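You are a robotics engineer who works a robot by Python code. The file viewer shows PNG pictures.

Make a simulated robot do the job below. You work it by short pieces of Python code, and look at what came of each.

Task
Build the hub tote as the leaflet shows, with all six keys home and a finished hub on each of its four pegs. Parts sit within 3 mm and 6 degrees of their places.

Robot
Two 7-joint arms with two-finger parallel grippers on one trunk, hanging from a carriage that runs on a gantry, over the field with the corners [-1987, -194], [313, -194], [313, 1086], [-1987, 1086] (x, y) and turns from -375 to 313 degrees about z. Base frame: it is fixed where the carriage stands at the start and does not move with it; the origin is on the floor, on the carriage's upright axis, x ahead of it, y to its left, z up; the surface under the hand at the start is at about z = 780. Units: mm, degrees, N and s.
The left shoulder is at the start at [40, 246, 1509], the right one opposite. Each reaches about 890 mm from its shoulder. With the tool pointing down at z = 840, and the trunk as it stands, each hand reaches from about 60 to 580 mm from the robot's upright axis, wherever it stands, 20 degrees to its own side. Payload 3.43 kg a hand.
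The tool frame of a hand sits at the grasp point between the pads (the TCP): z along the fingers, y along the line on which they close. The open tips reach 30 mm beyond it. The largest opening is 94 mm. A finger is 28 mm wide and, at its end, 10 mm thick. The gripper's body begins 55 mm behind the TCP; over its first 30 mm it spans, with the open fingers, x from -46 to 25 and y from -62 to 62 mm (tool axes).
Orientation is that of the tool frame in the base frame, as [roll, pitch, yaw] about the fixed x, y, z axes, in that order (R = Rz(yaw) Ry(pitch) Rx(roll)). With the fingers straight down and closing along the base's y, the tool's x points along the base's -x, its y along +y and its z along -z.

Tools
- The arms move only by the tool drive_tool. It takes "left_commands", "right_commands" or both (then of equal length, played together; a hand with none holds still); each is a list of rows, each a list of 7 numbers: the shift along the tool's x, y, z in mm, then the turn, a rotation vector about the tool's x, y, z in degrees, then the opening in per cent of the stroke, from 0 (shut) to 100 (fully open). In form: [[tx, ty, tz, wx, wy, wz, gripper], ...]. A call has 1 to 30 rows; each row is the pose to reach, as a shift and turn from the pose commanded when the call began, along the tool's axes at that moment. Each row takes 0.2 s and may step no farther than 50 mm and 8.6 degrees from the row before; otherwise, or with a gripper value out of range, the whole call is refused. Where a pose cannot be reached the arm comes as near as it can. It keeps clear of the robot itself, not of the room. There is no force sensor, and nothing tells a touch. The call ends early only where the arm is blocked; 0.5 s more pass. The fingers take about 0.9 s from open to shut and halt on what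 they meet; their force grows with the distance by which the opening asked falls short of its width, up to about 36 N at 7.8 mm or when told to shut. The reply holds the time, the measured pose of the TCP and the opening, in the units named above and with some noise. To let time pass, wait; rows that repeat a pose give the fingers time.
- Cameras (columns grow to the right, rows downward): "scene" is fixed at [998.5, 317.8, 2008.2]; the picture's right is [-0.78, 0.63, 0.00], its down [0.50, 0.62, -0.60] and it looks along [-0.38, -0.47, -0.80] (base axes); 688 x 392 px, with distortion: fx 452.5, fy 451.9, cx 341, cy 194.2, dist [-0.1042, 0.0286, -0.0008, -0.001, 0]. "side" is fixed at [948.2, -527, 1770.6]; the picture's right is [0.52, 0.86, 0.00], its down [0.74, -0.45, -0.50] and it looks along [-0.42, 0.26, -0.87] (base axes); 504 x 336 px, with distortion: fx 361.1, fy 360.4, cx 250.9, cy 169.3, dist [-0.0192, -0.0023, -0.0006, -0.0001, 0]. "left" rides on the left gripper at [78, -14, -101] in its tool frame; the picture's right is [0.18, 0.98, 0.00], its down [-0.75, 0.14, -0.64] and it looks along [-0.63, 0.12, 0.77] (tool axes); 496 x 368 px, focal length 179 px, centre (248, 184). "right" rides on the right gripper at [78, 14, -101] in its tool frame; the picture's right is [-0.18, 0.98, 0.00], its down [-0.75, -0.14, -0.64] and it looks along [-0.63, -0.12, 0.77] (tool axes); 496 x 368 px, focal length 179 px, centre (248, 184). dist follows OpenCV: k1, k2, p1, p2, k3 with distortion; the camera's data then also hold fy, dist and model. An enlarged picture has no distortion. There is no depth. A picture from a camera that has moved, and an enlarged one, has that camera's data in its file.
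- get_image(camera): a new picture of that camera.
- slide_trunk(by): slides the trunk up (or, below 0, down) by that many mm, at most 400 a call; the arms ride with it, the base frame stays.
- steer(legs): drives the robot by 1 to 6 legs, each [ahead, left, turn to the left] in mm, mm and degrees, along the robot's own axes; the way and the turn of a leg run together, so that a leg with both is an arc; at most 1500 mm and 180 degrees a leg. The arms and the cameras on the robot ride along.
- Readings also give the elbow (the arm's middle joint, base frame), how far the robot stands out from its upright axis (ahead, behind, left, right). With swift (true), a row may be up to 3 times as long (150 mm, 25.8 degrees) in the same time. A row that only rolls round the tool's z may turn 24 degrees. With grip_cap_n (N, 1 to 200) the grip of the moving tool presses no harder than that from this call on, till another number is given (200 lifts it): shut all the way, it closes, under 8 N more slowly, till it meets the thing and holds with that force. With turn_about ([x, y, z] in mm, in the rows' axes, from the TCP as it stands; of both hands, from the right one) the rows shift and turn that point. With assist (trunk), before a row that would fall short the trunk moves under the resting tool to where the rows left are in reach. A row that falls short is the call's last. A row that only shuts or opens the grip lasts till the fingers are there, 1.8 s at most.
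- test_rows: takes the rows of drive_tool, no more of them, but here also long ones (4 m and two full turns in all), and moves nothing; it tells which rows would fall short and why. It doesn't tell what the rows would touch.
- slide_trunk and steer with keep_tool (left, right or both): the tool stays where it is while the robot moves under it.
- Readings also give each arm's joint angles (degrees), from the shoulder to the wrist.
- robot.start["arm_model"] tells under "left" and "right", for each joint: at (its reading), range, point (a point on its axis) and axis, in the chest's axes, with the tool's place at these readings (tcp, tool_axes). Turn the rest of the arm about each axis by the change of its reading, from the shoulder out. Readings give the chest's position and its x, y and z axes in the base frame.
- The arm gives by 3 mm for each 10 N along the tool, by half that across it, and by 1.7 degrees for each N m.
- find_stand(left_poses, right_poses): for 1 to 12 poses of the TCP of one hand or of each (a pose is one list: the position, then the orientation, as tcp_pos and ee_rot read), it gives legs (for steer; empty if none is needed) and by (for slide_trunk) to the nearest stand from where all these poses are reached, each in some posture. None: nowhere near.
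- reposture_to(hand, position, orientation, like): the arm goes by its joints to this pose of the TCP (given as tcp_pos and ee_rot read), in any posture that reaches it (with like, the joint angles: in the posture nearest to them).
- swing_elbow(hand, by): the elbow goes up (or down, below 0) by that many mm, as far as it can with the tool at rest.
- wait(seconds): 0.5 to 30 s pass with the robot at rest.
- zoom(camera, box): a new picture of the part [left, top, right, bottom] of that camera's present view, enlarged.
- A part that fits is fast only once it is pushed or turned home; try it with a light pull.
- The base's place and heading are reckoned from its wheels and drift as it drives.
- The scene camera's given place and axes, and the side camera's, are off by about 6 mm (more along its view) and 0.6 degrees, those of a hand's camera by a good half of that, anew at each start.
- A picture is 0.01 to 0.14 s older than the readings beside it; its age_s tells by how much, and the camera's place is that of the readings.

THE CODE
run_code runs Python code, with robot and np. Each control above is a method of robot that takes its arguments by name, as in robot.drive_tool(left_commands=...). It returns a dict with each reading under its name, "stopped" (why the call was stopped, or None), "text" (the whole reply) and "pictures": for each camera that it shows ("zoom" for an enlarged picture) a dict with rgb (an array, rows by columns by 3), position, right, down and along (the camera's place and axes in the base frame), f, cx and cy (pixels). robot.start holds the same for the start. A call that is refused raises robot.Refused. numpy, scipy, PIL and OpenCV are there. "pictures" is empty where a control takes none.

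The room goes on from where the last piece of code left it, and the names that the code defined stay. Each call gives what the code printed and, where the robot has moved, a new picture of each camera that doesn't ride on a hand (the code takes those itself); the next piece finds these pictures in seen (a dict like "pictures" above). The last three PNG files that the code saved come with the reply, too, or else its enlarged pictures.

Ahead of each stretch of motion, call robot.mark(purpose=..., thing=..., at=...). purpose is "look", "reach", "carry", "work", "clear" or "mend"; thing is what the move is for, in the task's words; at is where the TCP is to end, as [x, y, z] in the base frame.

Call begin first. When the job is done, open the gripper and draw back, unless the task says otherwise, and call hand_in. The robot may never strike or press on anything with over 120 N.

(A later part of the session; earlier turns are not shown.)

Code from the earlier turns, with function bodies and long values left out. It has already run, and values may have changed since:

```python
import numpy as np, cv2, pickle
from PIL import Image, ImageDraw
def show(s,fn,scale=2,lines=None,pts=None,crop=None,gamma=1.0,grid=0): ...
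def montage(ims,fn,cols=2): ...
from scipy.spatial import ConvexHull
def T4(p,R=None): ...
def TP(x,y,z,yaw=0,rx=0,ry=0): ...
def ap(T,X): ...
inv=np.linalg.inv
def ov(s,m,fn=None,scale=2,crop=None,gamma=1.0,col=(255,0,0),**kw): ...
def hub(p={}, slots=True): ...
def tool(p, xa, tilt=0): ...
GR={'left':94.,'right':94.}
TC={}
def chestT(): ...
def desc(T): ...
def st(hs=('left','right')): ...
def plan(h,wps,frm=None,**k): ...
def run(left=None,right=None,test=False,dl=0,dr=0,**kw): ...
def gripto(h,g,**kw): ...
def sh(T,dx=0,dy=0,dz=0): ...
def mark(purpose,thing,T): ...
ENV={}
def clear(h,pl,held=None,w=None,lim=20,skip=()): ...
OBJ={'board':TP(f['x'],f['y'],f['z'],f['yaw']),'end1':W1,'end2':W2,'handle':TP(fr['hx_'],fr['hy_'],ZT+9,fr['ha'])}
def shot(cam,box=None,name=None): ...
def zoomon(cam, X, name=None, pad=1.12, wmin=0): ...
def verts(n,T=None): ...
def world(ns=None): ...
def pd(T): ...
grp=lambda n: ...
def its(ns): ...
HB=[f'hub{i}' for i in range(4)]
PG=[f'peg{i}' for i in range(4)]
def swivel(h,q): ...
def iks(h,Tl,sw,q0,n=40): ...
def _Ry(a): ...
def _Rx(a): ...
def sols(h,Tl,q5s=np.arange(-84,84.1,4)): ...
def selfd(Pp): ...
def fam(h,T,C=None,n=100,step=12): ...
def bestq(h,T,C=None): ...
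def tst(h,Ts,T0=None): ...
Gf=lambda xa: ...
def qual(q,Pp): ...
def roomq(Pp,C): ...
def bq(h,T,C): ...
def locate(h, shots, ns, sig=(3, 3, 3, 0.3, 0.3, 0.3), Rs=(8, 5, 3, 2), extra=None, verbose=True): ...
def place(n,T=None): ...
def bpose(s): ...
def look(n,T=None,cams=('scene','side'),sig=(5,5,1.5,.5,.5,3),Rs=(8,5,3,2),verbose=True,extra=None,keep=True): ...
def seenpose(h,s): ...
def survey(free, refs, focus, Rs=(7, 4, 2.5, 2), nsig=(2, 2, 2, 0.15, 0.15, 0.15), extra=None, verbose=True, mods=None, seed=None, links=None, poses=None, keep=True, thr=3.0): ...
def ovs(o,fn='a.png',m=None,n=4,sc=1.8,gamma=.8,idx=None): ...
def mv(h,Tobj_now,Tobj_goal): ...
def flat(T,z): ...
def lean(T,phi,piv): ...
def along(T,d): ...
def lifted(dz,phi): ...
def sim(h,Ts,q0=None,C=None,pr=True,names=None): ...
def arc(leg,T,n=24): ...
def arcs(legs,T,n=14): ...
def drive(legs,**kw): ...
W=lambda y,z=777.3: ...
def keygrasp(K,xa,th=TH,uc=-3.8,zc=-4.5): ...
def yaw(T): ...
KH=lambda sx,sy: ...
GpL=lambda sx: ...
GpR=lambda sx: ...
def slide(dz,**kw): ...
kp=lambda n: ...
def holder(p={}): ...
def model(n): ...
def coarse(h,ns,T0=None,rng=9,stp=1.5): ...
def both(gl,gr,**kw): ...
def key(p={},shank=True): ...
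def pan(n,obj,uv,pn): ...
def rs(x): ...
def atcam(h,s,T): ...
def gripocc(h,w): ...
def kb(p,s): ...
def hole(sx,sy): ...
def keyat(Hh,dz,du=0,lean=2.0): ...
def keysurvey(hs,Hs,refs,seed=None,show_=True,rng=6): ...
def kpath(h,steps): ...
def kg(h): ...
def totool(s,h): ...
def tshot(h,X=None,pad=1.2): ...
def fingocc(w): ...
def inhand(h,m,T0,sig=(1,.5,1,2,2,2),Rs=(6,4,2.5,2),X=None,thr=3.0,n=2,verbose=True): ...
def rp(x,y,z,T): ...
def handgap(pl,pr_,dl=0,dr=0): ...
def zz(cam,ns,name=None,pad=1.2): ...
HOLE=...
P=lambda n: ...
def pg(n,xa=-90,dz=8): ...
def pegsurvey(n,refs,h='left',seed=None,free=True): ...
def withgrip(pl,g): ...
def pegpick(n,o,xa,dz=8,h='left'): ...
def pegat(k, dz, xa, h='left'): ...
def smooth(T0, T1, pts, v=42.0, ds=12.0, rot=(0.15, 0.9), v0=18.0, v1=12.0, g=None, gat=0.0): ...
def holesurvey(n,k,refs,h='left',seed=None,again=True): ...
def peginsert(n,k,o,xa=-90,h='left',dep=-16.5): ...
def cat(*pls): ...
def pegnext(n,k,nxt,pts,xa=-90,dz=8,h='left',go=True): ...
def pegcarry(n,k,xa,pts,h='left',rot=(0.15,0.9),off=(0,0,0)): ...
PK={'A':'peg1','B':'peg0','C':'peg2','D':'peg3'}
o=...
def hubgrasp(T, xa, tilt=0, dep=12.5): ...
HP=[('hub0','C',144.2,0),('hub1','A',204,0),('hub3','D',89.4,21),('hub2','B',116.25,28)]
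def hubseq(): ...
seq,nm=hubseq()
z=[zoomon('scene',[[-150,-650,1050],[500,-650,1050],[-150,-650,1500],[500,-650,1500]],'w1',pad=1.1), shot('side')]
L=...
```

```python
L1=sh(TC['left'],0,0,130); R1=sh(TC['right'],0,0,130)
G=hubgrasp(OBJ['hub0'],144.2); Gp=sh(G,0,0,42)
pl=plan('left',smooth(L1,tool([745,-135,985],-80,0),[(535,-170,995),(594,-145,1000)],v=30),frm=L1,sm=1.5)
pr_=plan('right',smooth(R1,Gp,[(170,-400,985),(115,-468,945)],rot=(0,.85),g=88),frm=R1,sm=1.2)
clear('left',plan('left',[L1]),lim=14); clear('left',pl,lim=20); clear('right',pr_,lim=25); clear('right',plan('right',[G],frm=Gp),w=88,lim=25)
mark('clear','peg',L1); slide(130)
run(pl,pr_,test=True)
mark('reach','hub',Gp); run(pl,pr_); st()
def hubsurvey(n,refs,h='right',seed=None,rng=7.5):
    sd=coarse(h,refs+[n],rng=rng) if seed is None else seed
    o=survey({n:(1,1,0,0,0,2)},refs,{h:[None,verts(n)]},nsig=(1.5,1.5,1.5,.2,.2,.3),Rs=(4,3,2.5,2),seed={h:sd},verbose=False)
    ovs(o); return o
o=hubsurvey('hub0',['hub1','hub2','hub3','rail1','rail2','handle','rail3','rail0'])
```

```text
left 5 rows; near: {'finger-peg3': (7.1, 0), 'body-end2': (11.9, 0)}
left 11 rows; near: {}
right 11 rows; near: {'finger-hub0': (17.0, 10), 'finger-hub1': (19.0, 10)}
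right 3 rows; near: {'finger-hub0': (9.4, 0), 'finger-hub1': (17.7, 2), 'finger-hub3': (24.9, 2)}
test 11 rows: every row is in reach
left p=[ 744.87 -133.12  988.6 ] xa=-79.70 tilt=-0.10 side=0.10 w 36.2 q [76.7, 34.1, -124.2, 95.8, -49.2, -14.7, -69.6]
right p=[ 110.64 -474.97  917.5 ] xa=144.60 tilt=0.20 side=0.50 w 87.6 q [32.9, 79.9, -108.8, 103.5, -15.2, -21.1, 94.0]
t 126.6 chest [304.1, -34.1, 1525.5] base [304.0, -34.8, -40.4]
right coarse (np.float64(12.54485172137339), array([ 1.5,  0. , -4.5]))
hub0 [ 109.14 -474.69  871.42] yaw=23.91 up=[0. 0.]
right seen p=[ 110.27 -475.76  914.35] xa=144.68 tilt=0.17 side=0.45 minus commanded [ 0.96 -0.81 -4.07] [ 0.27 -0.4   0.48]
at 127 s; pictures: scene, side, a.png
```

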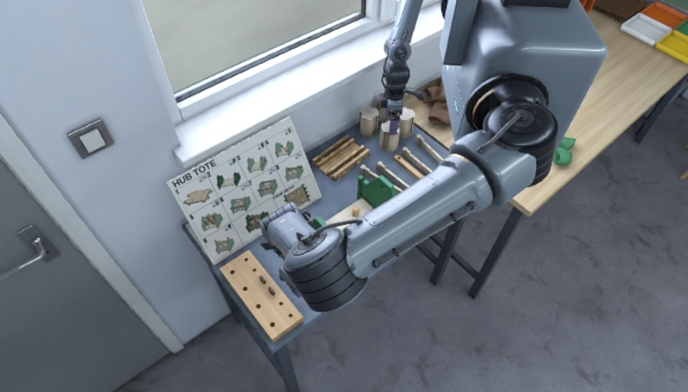

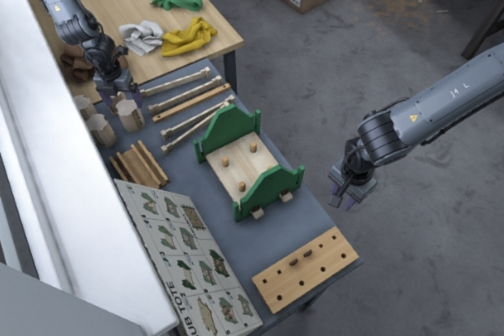

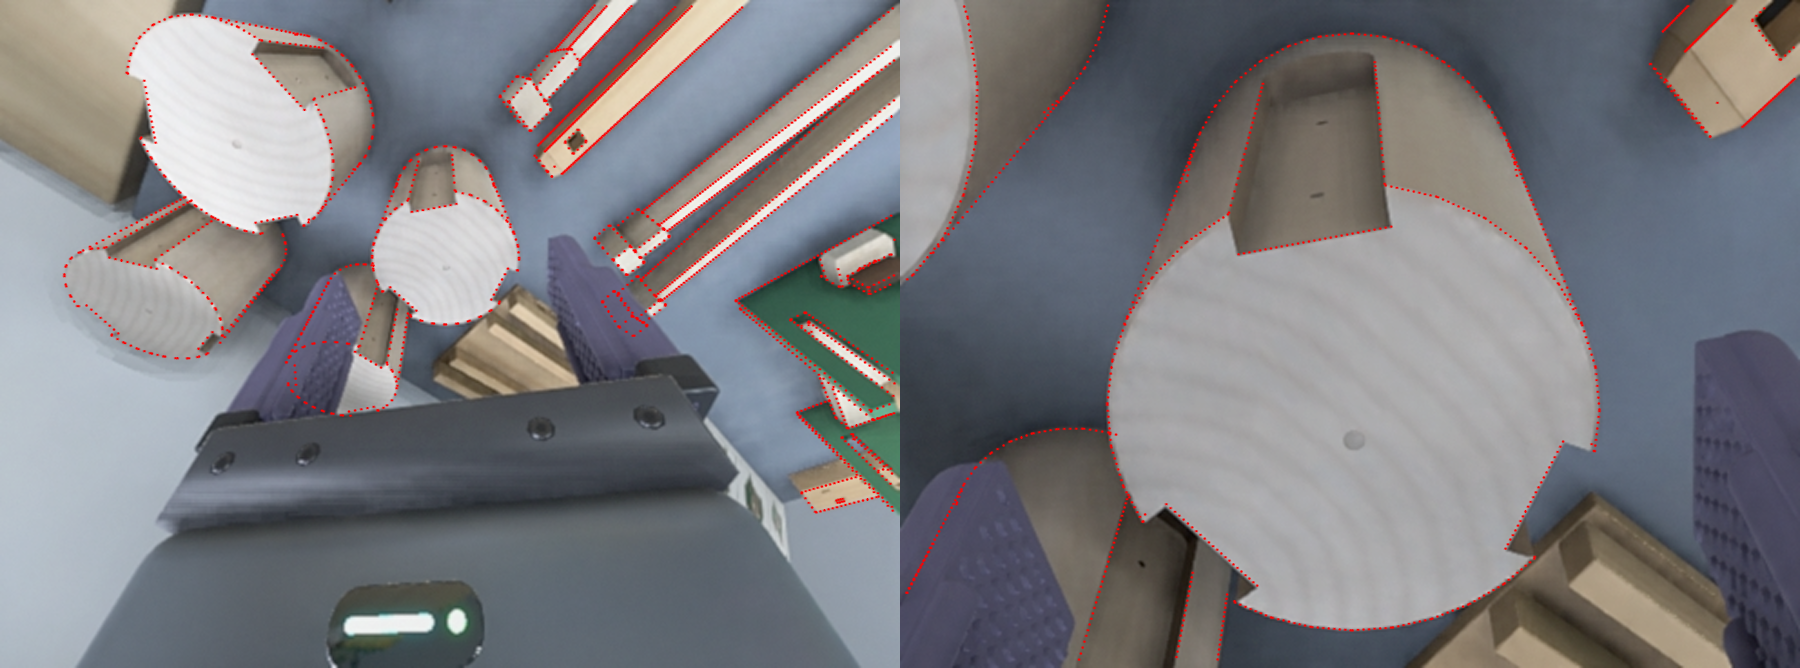

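```python
HinH={}
def hubpick(n,o,xa,tilt=0,h='right',dep=12.5):
    TC[h]=o[h]; G=hubgrasp(OBJ[n],xa,tilt,dep); d=(TC[h][:3,3]-G[:3,3]); ax=-G[:3,2]
    mid=T4(G[:3,3]+ax*0.55*(d@ax),G[:3,:3])
    pl=withgrip(plan(h,[(mid,{'v':16}),(G,{'v':14})],sm=1.5),0); clear(h,(pl[0],pl[1][:-1]),lim=20)
    mark('reach','hub',G); run(**{h:pl}); st([h])
    K0=inv(G)@OBJ[n]; HinH[h],im=inhand(h,hub(),K0,sig=(1,.5,1,.5,.5,1.5)); Image.fromarray(im).save('b.png')
    print('hub in hand',HinH[h][:3,3],HinH[h][:3,2],'implied',pd(G@HinH[h]))
hubpick('hub0',o,143.9)
```

```text
right 5 rows; near: {'finger-hub0': (9.4, 2), 'finger-hub1': (17.1, 2)}
right p=[ 107.54 -474.57  881.3 ] xa=143.70 tilt=0.10 side=0.10 w 69.0 q [34.0, 73.8, -114.0, 96.8, -11.4, -20.1, 96.5]
t 129.2 chest [303.8, -34.3, 1523.7] base [304.0, -34.8, -40.4]
n [234, 235] med|r| 0.26 x=0.49(0.04) y=-0.60(0.05) z=-0.83(0.08) a=0.11(0.04) b=0.03(0.05) c=0.16(0.09)
hub in hand [-0.76  0.12  5.83] [-0. -0. -1.] implied [ 109.83 -475.04  870.6 ] yaw=24.06 up=[ 0.07 -0.08]
at 129 s; pictures: scene, side, b.png
```

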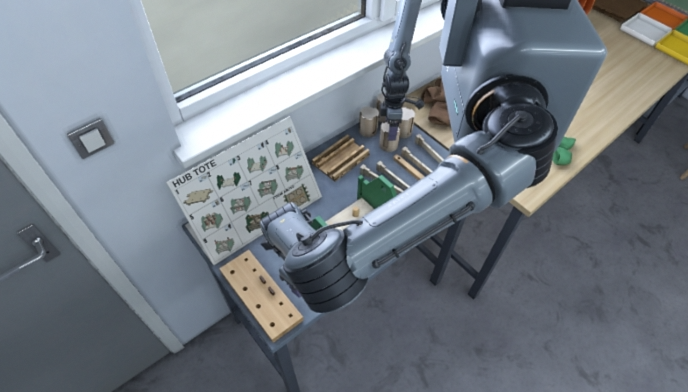

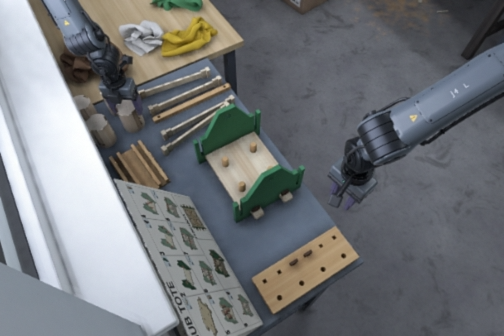

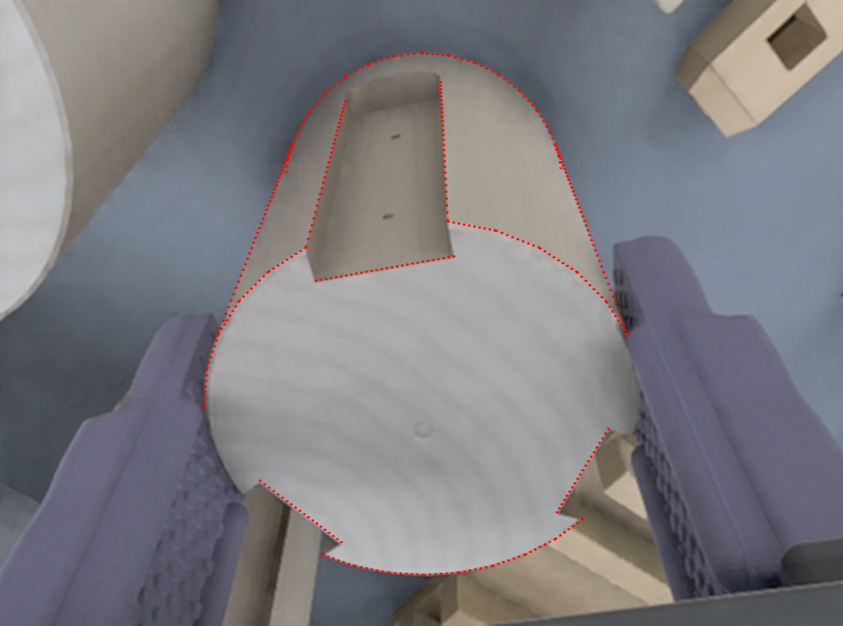

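```python
HH=94.4
def hubat(k,dz,spin=60,h='right',xa=180):
    # tool pose with the hub upright over peg k, its foot dz above the board, a slot at spin (mod 120) in the board's frame
    best=None; b=yaw(OBJ['board'])+90
    for j in range(3):
        T=TP(*(P(PK[k])[:2]),HOLE[k][2,3]+dz+HH,b+spin+120*j)@inv(HinH[h]); a=np.degrees(np.arctan2(T[0,1],-T[1,1])); e=abs((a-xa+180)%360-180)
        if best is None or e<best[0]: best=(e,T)
    return best[1]
def hubplan(n,k,pts,h='right',rot=(.12,.75),off=(0,0,0),up=(0,0,30),xa=180,v=42):
    Hv=sh(hubat(k,43,xa=xa),*off); print(desc(Hv)); pl=plan(h,smooth(TC[h],Hv,[TC[h][:3,3]+up]+pts,rot=rot,v=v,v1=10),sm=1.2)
    clear(h,pl,held=hub().tf(HinH[h]),w=70,skip=(n,),lim=25); run(**{h:pl},test=True); return pl
pl=hubplan('hub0','C',[(190,-458,948),(345,-422,968),(418,-378,968),(434,-295,968),(429,-215,964)],off=(1,0,0))
```

```text
p=[ 427.44 -194.35  954.1 ] xa=179.36 tilt=0.11 side=-0.03
right 17 rows; near: {'finger-hub1': (19.9, 0), 'held-table': (5.3, 0), 'held-end1': (10.0, 9), 'held-peg1': (22.8, 13), 'held-peg2': (17.4, 15)}
test 17 rows: every row is in reach
at 129 s; pictures: scene, side
```

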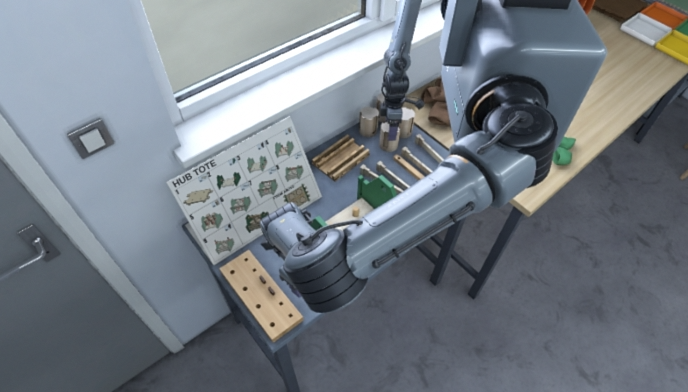

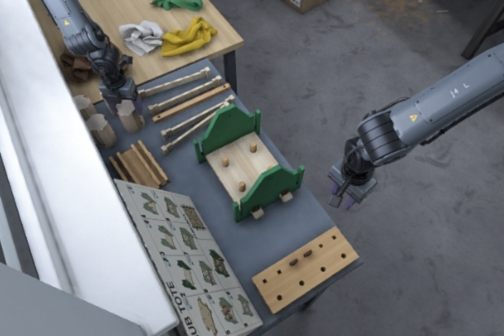

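```python
def boxpts(V,d=6):
    H=ConvexHull(V); out=[V]
    for a,b,c in V[H.simplices]:
        ls=[np.linalg.norm(b-c),np.linalg.norm(a-c),np.linalg.norm(a-b)]; i=int(np.argmin(ls)); A,B,C=[(a,b,c),(b,a,c),(c,a,b)][i]
        n=max(int(max(ls)/d),1)+1
        for t in np.linspace(0,1,n):
            p,q=A+(B-A)*t,A+(C-A)*t; m=int(np.linalg.norm(p-q)/d)+2; out.append(np.linspace(p,q,m))
    X=np.concatenate(out); _,i=np.unique(np.round(X/3),axis=0,return_index=True); return np.r_[X[i],V]
pl=hubplan('hub0','C',[(190,-460,948),(355,-428,968),(430,-385,968),(440,-295,968),(430,-215,965)],off=(1,0,1))
mark('carry','hub',pl[1][-1][0]); run(right=pl); st(['right'])
def hubcheck(n,k,h='right',seed=None,refs=None,show_=True):
    HinH[h],im=inhand(h,hub(),HinH[h],sig=(.5,.5,.5,.7,.7,1)); Image.fromarray(im).save('b.png')
    refs=refs or ['board','end1','end2']+[m for j,m in PK.items() if j!=k]+[m for m in HB if m!=n and abs(P(m)[0]-476)<80]
    OBJ[n]=TC[h]@HinH[h]; sd=coarse(h,refs,rng=7.5) if seed is None else seed; OBJ[n]=sd@HinH[h]
    o=survey({},refs,{h:[None,verts('board')]},nsig=(1.5,1.5,1.5,.2,.2,.3),Rs=(4,3,2.5,2),seed={h:sd},verbose=False)
    OBJ[n]=o[h]@HinH[h]; print('hub foot minus peg',ap(OBJ[n],[0,0,-HH])-[*P(PK[k])[:2],HOLE[k][2,3]],pd(OBJ[n]))
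    zs=[zoomon(c,np.r_[verts(n),verts(PK[k])],pad=1.5) for c in('side','scene')]
    montage([ov(s,world(),None,900/s['rgb'].shape[1],gamma=.8) for s in o['views'][:2]+zs],'a.png'); return o
o=hubcheck('hub0','C')
```

```text
p=[ 427.44 -194.35  955.1 ] xa=179.36 tilt=0.11 side=-0.03
right 18 rows; near: {'finger-hub1': (19.9, 0), 'held-table': (5.0, 0), 'held-end1': (19.8, 9), 'held-peg1': (23.1, 14), 'held-peg2': (11.6, 17)}
test 18 rows: every row is in reach
right p=[ 428.06 -195.6   958.3 ] xa=178.99 tilt=0.10 side=-0.40 w 69.0 q [46.0, 17.5, -105.3, 103.5, -71.0, -47.5, 134.3]
t 133.3 chest [303.9, -35.8, 1525.0] base [304.0, -34.8, -40.4]
n [222, 220] med|r| 0.25 x=0.02(0.04) y=0.02(0.04) z=-0.13(0.07) a=-0.05(0.04) b=-0.03(0.04) c=0.02(0.09)
right coarse (np.float64(12.390190739506725), array([ 1.5, -1.5,  0. ]))
right seen p=[ 429.09 -196.5   955.23] xa=178.78 tilt=-0.09 side=-0.13 minus commanded [ 1.65 -2.15  0.13] [-0.1   0.19 -0.58]
hub foot minus peg [ 2.41 -2.31 44.  ] [ 429.84 -196.39  949.27] yaw=58.97 up=[0.13 0.1 ]
at 133 s; pictures: scene, side, b.png, a.png
```

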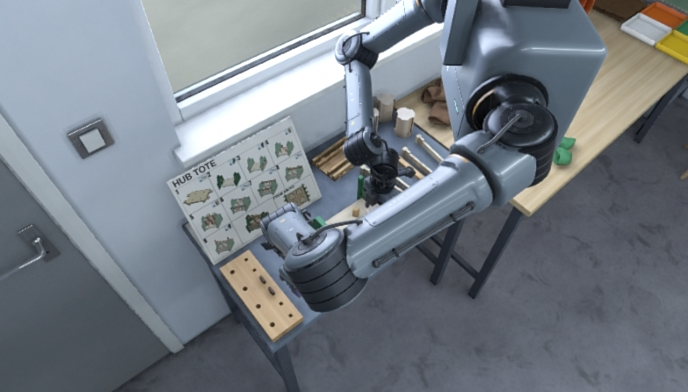

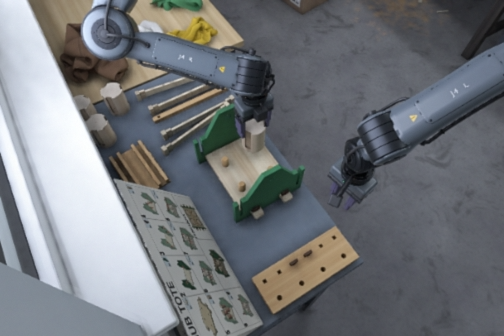

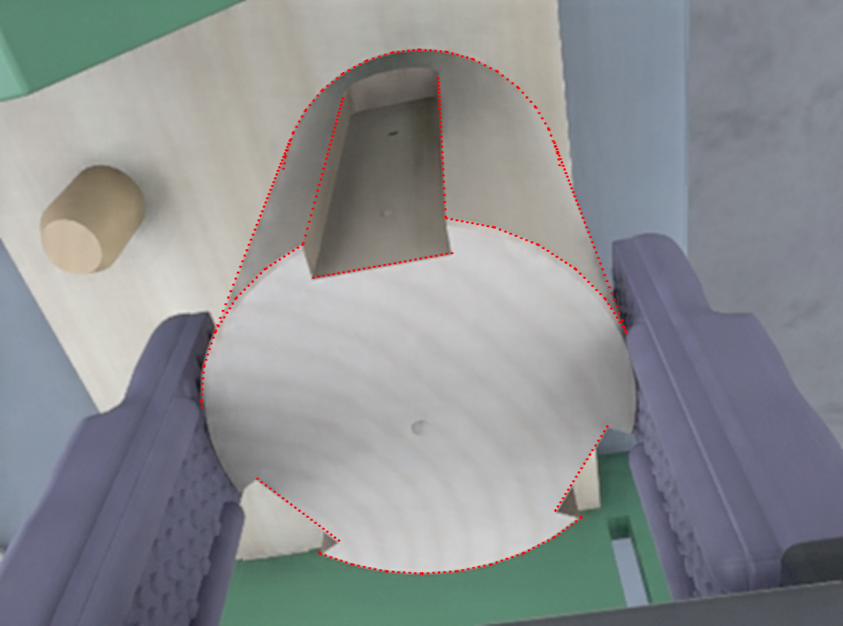

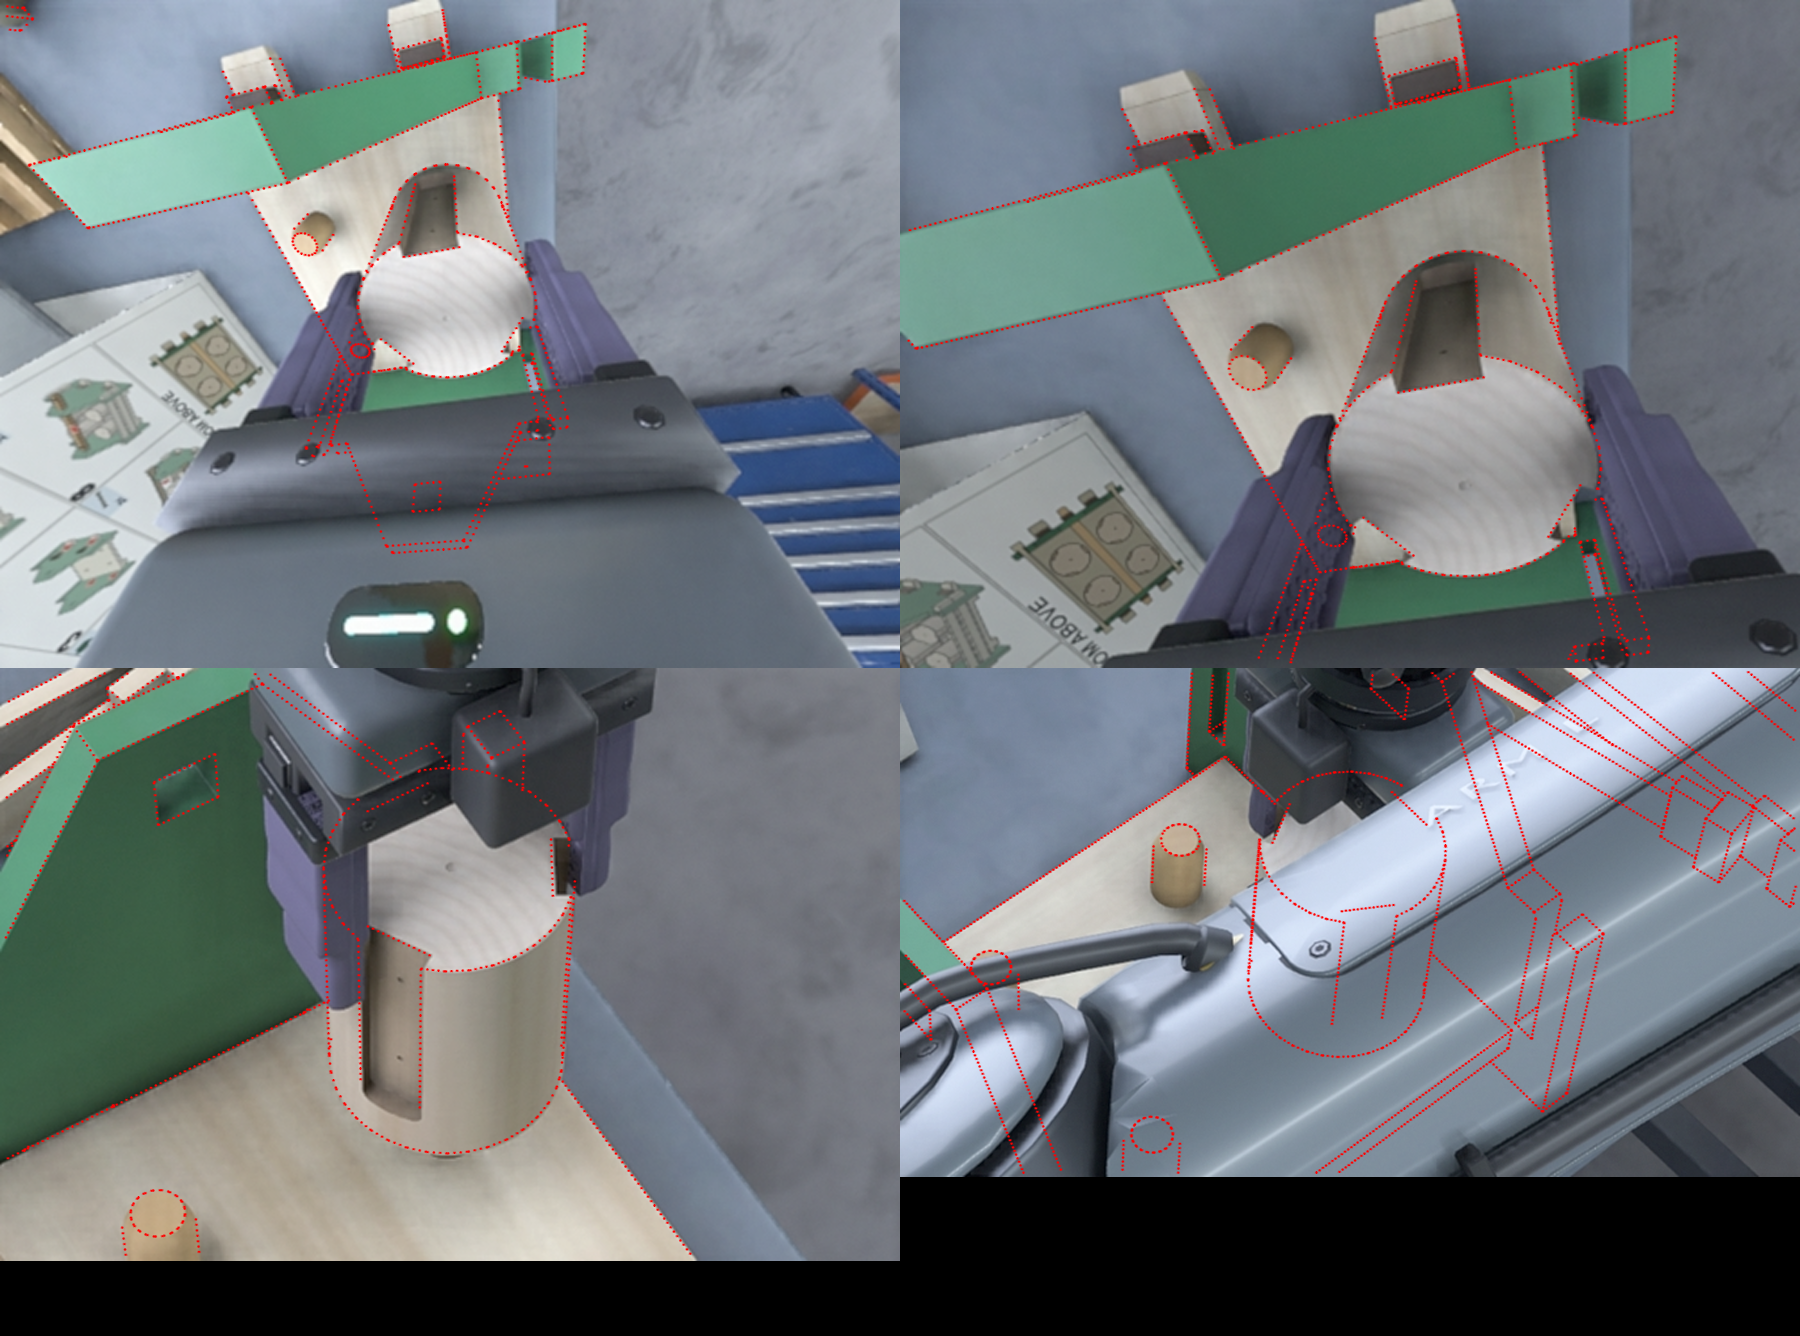

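```python
TC['right']=o['right']
pl=plan('right',[(hubat('C',36.5),{'v':5}),(hubat('C',24),{'v':5})],sm=1)
mark('carry','hub',pl[1][-1][0]); run(right=pl); st(['right'])
o=hubcheck('hub0','C',seed=TC['right'])
```

```text
right p=[ 424.66 -192.9   937.5 ] xa=179.50 tilt=0.20 side=0.10 w 69.0 q [44.6, 17.7, -106.7, 100.6, -65.2, -48.0, 128.5]
t 134.7 chest [304.0, -35.7, 1525.0] base [304.0, -34.8, -40.4]
n [221, 222] med|r| 0.31 x=-0.02(0.04) y=0.00(0.04) z=0.02(0.08) a=0.02(0.04) b=-0.01(0.04) c=0.08(0.09)
right seen p=[ 426.54 -193.52  935.03] xa=179.34 tilt=0.15 side=0.21 minus commanded [ 0.08  0.86 -0.2 ] [ 0.24 -0.11  0.  ]
hub foot minus peg [ 0.23  1.29 23.82] [ 427.3  -193.38  929.1 ] yaw=59.61 up=[-0.09 -0.26]
at 135 s; pictures: scene, side, b.png, a.png
```

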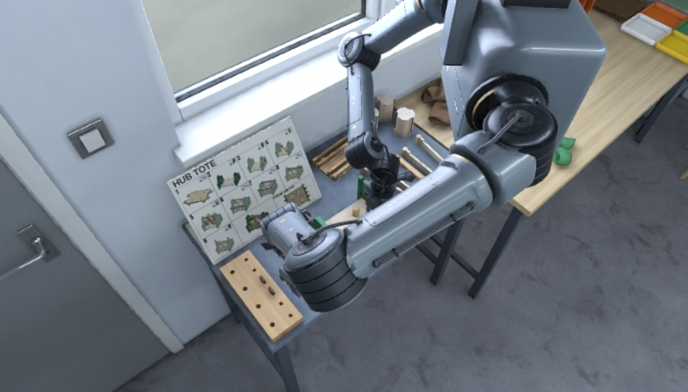

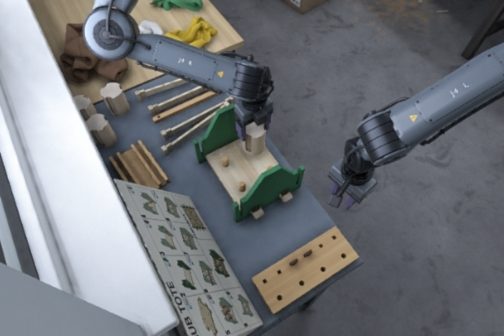

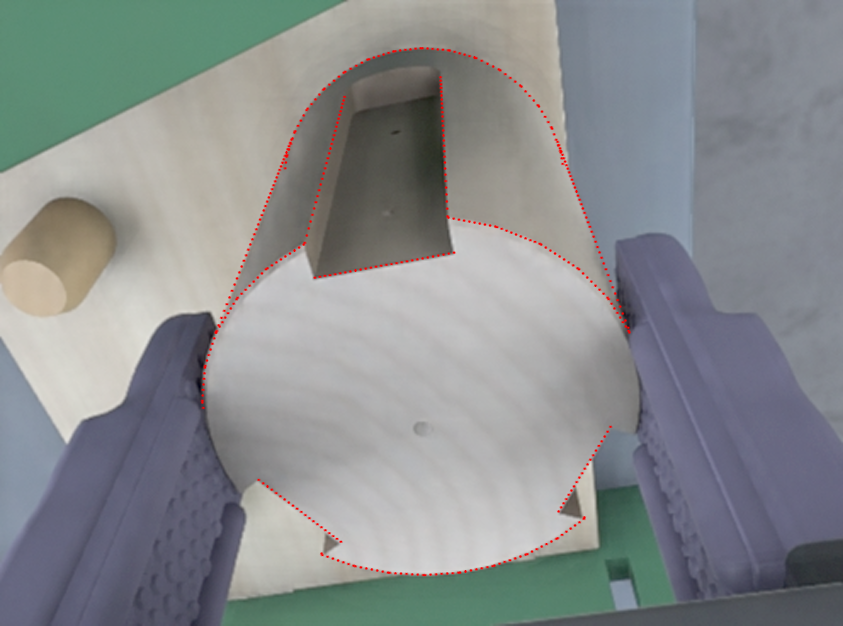

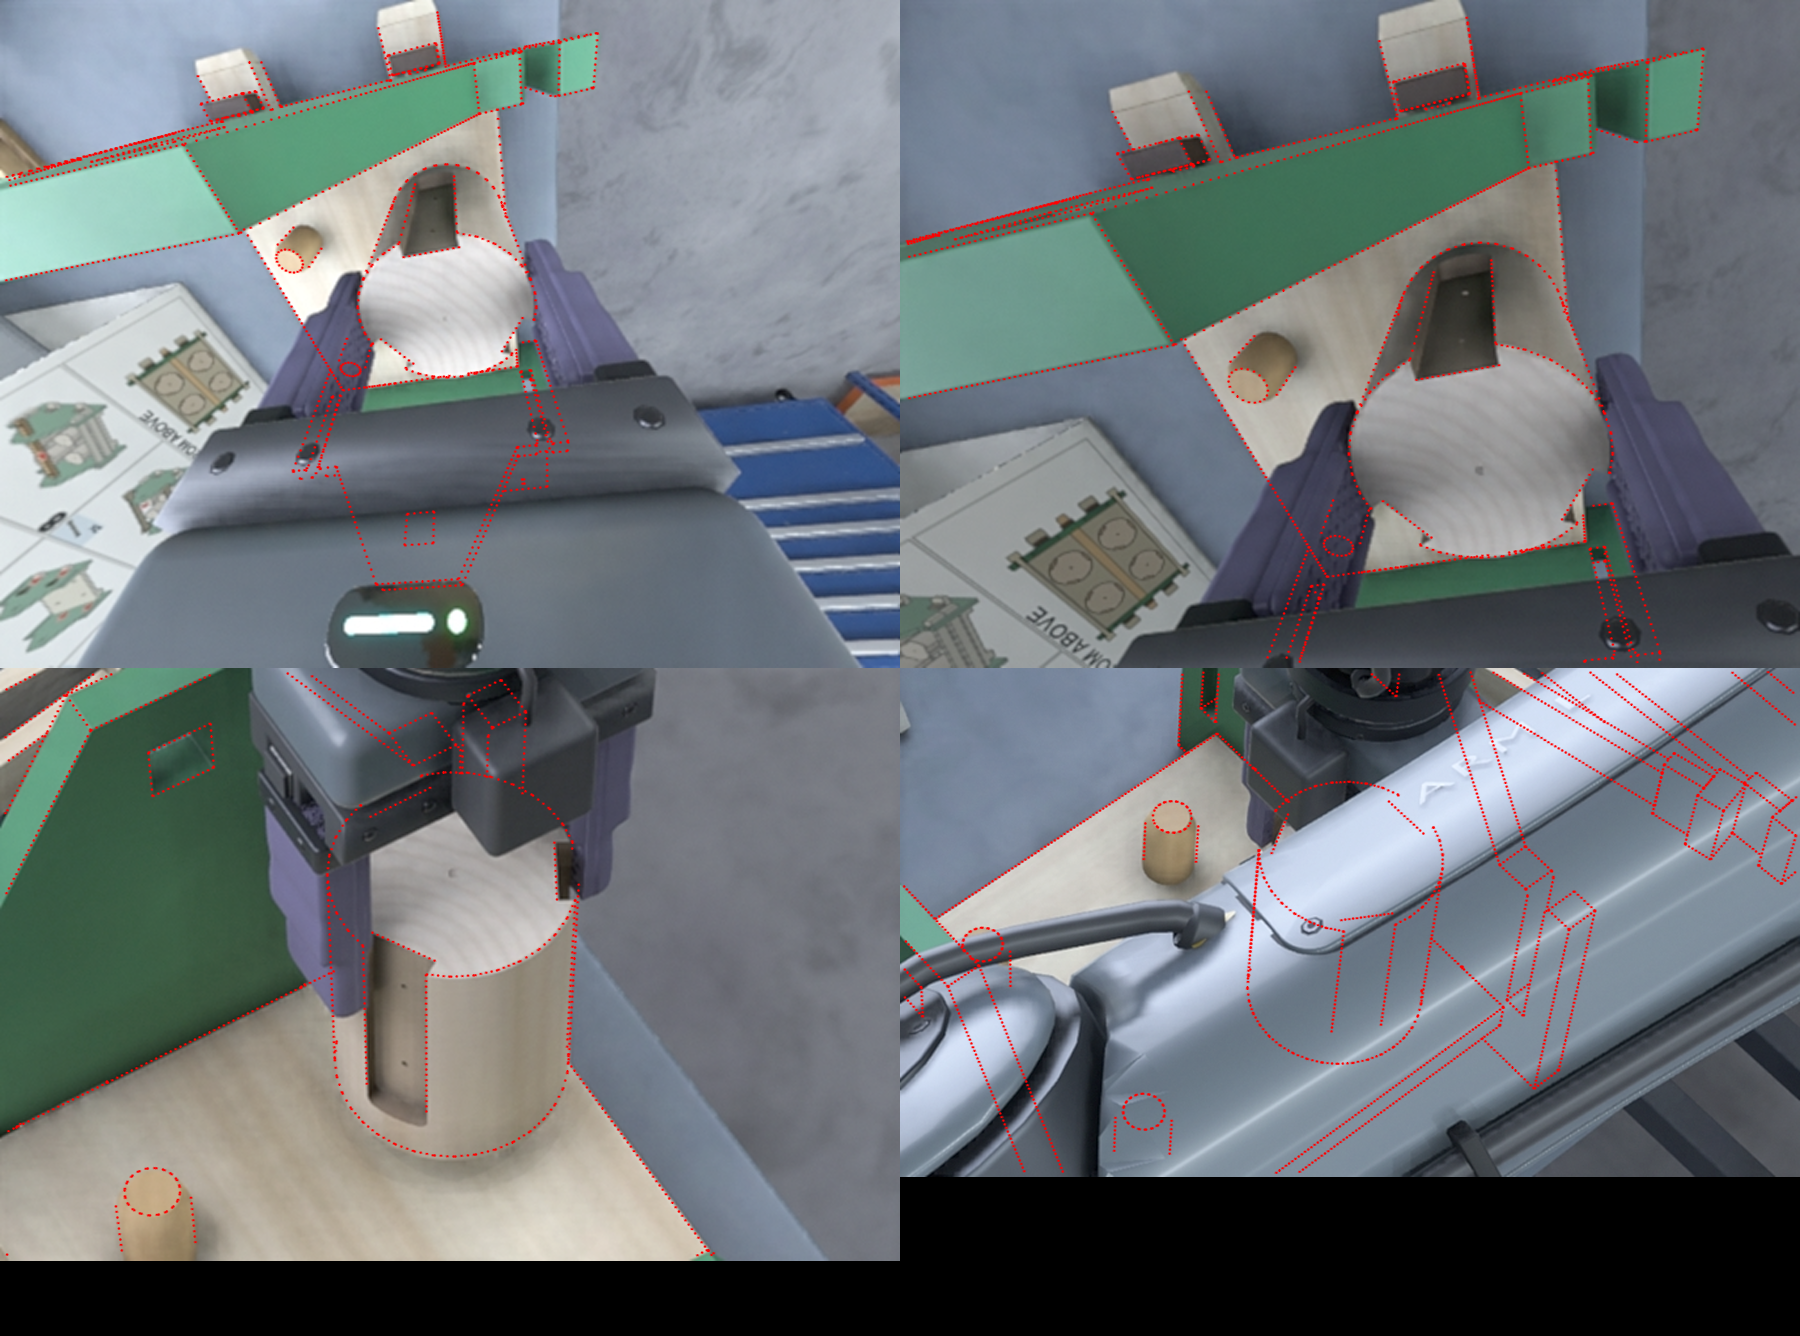

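```python
TC['right']=sh(o['right'],0,-0.4,0)@np.eye(4)
pl=plan('right',[(hubat('C',4),{'v':9}),(hubat('C',-2.5),{'v':5})],sm=1)
mark('work','hub: press home on its peg',pl[1][-1][0]); run(right=pl); st(['right'])
o=hubcheck('hub0','C',seed=sh(TC['right'],0,0,2))
```

```text
right p=[ 425.56 -192.7   914.5 ] xa=179.60 tilt=-0.00 side=-0.00 w 69.0 q [43.2, 17.1, -108.0, 96.2, -60.0, -47.7, 123.3]
t 135.9 chest [303.8, -36.0, 1525.2] base [304.0, -34.8, -40.4]
n [218, 219] med|r| 0.33 x=0.01(0.04) y=0.01(0.05) z=0.03(0.10) a=-0.01(0.04) b=0.02(0.04) c=-0.04(0.10)
right seen p=[ 427.14 -193.39  911.33] xa=179.38 tilt=-0.01 side=-0.16 minus commanded [0.68 0.97 2.62] [-0.11  0.08  0.13]
hub foot minus peg [0.54 0.76 0.15] [ 427.88 -193.27  905.42] yaw=59.62 up=[0.07 0.13]
at 136 s; pictures: scene, side, b.png, a.png
```

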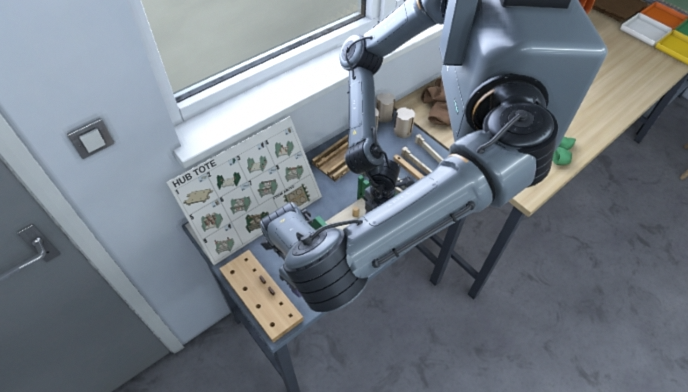

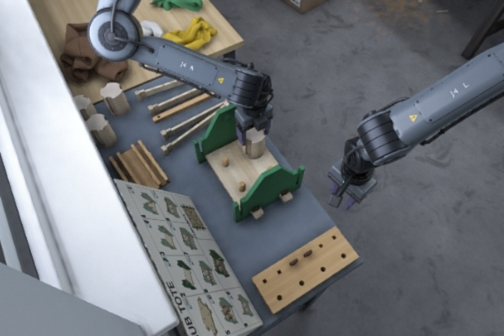

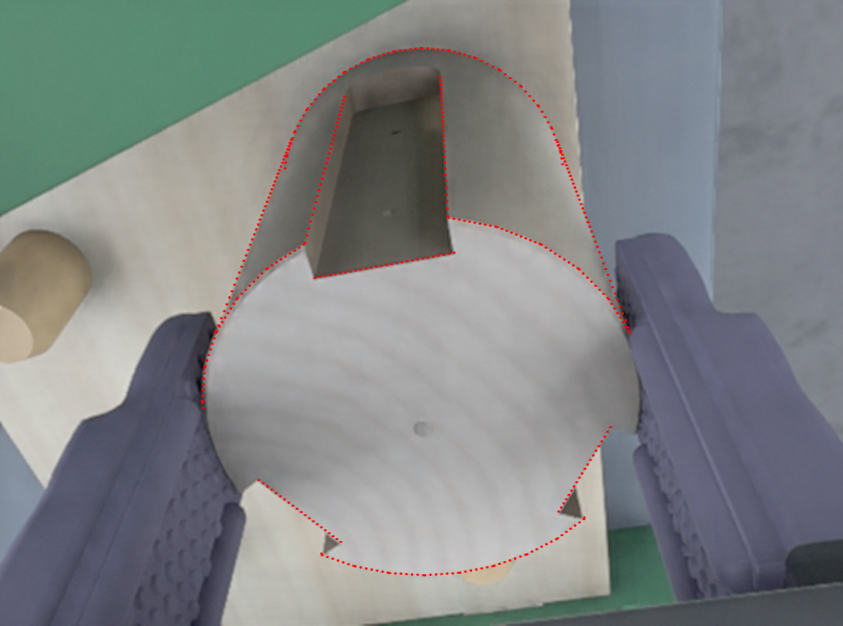

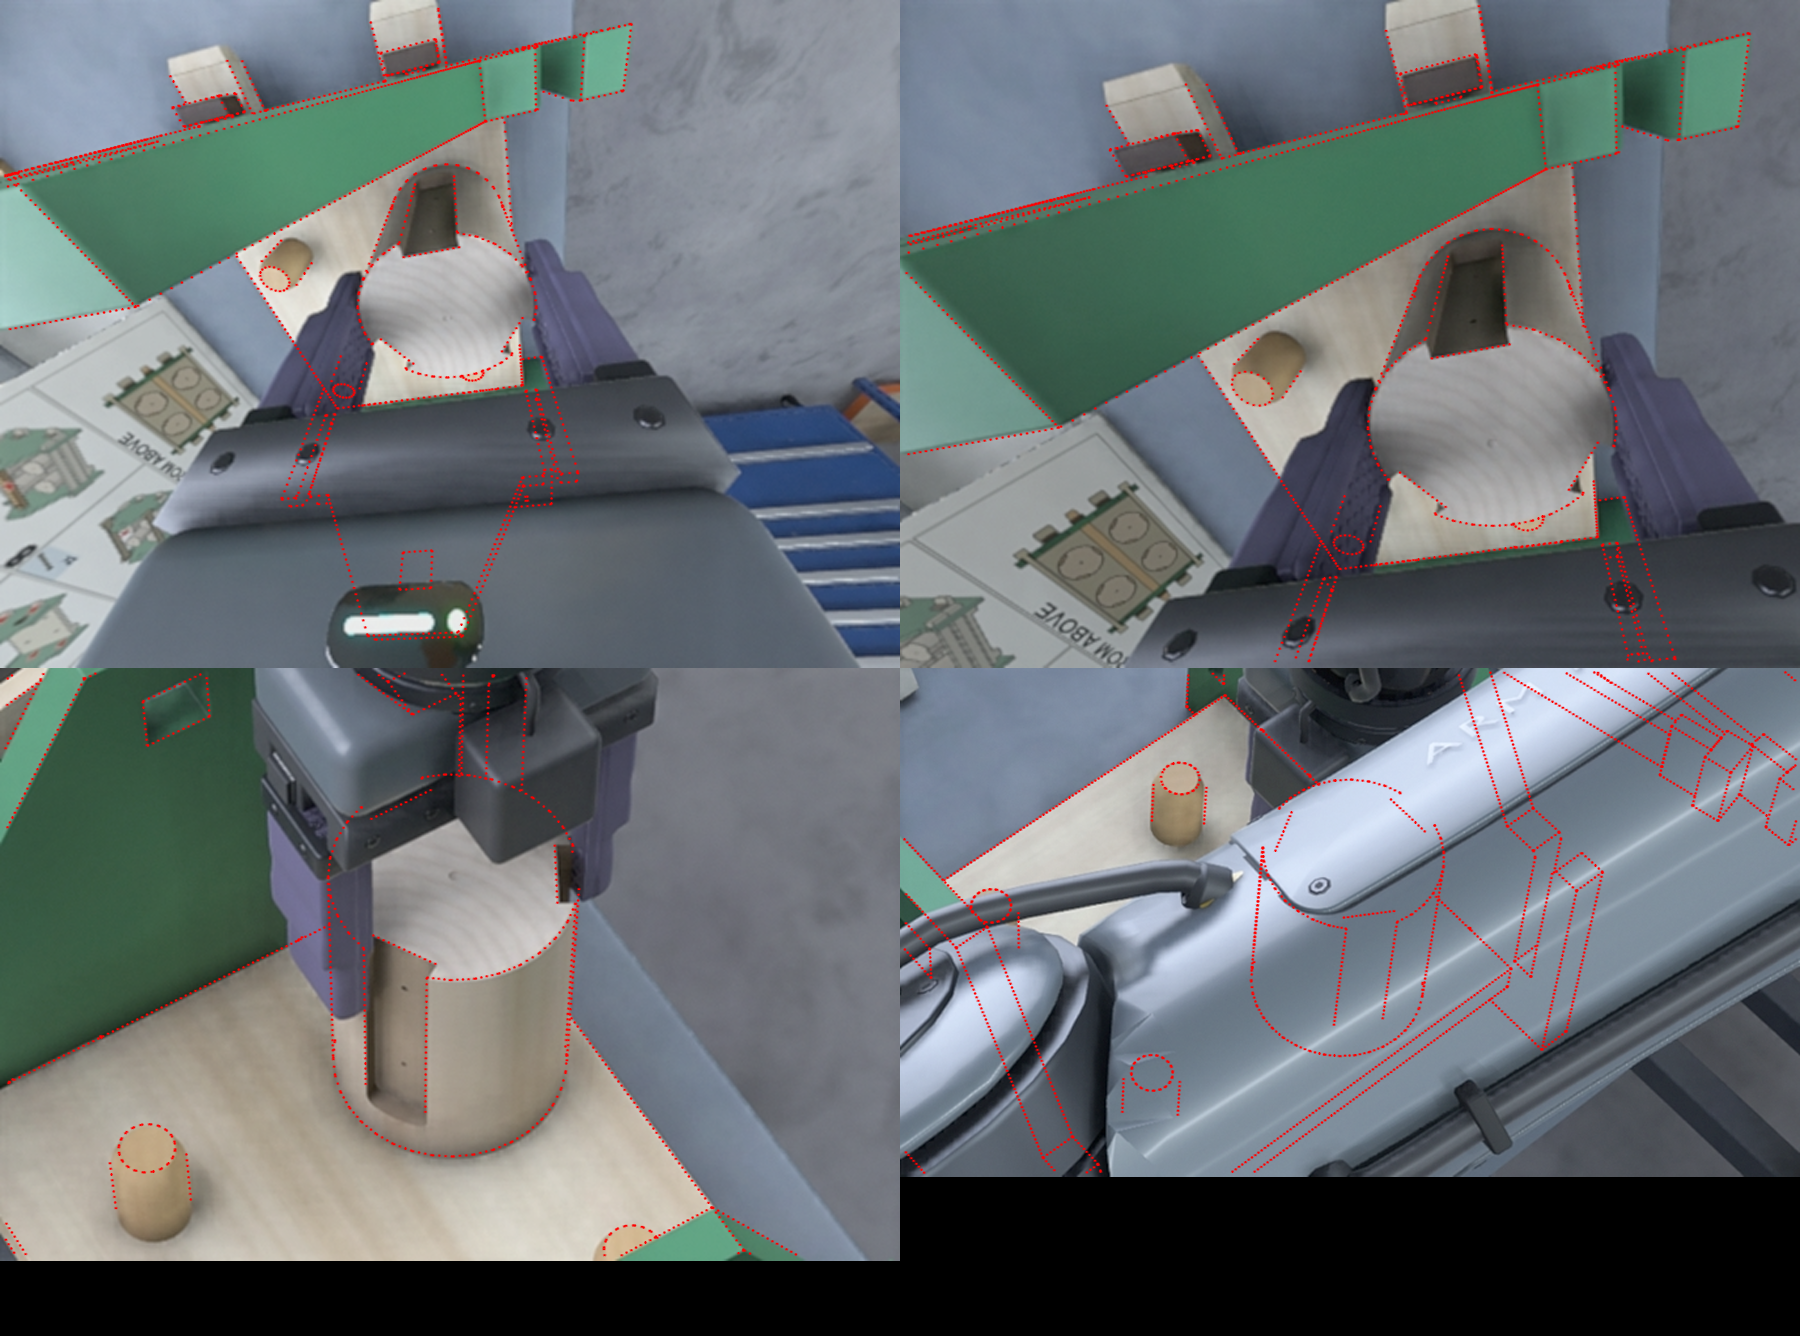

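```python
def hubnext(n,nxt,xa,tilt,pts,h='right',go=True,up=(0,0,38),rot=(.3,.92),w=86,back=42,pre=None):
    place(n,OBJ[n]); T0=TC[h]; G=hubgrasp(OBJ[nxt],xa,tilt); Gp=T4(-G[:3,2]*back)@G if pre is None else sh(G,*pre); g0=GR[h]; GR[h]=w
    pl=plan(h,smooth(T0,Gp,[T0[:3,3]+up]+pts,v0=20,v1=14,rot=rot,v=45),sm=1.2); clear(h,pl,lim=25); clear(h,plan(h,[G],frm=Gp),lim=25); GR[h]=g0
    run(**{h:pl},test=True)
    if go: mark('clear','hub',T0); gripto(h,w); mark('reach','hub',Gp); run(**{h:pl}); st([h])
    return pl
TC['right']=sh(TC['right'],0.6,0.9,0)
pts=[(425,-225,968),(412,-320,975),(345,-392,972),(150,-465,958),(25,-490,938)]
pl=hubnext('hub0','hub1',204,0,pts,go=False)
```

```text
right 18 rows; near: {'finger-hub0': (6.1, 1), 'finger-end1': (14.2, 5), 'finger-hub1': (17.0, 17), 'finger-hub2': (22.1, 17)}
right 3 rows; near: {'finger-hub1': (8.5, 2), 'finger-hub2': (19.1, 2)}
test 18 rows: every row is in reach
at 136 s; pictures: scene, side
```

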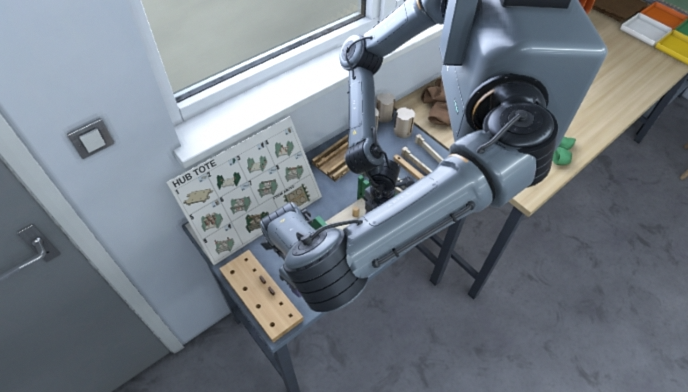

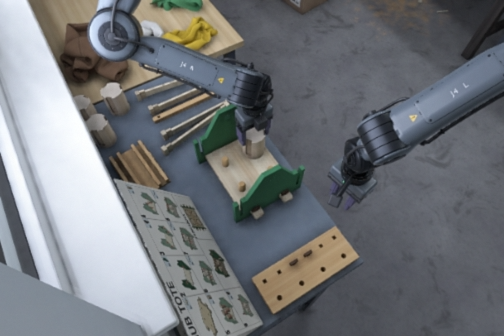

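```python
pts=[(426,-228,975),(414,-320,982),(345,-392,978),(150,-465,960),(25,-490,938)]
pl=hubnext('hub0','hub1',204,0,pts,up=(0,0,47))
o=hubsurvey('hub1',['hub2','hub3','rail1','rail2','handle','rail3'])
```

```text
right 18 rows; near: {'finger-hub0': (7.3, 1), 'finger-end1': (17.7, 5), 'finger-hub1': (17.0, 17), 'finger-hub2': (22.1, 17)}
right 3 rows; near: {'finger-hub1': (8.5, 2), 'finger-hub2': (19.1, 2)}
test 18 rows: every row is in reach
right p=[  16.14 -494.87  923.  ] xa=-155.50 tilt=0.10 side=-0.20 w 86.0 q [36.5, 86.0, -121.5, 98.6, -4.9, -11.7, 28.2]
t 140.7 chest [303.9, -35.6, 1522.0] base [304.0, -34.8, -40.4]
right coarse (np.float64(11.724148571280772), array([ 0. , -3. ,  1.5]))
hub1 [  16.86 -491.9   871.42] yaw=83.90 up=[0. 0.]
right seen p=[  17.04 -494.99  919.93] xa=-155.40 tilt=0.08 side=-0.15 minus commanded [-0.13 -3.26  1.51] [-0.1  -0.14  0.61]
at 141 s; pictures: scene, side, a.png
```

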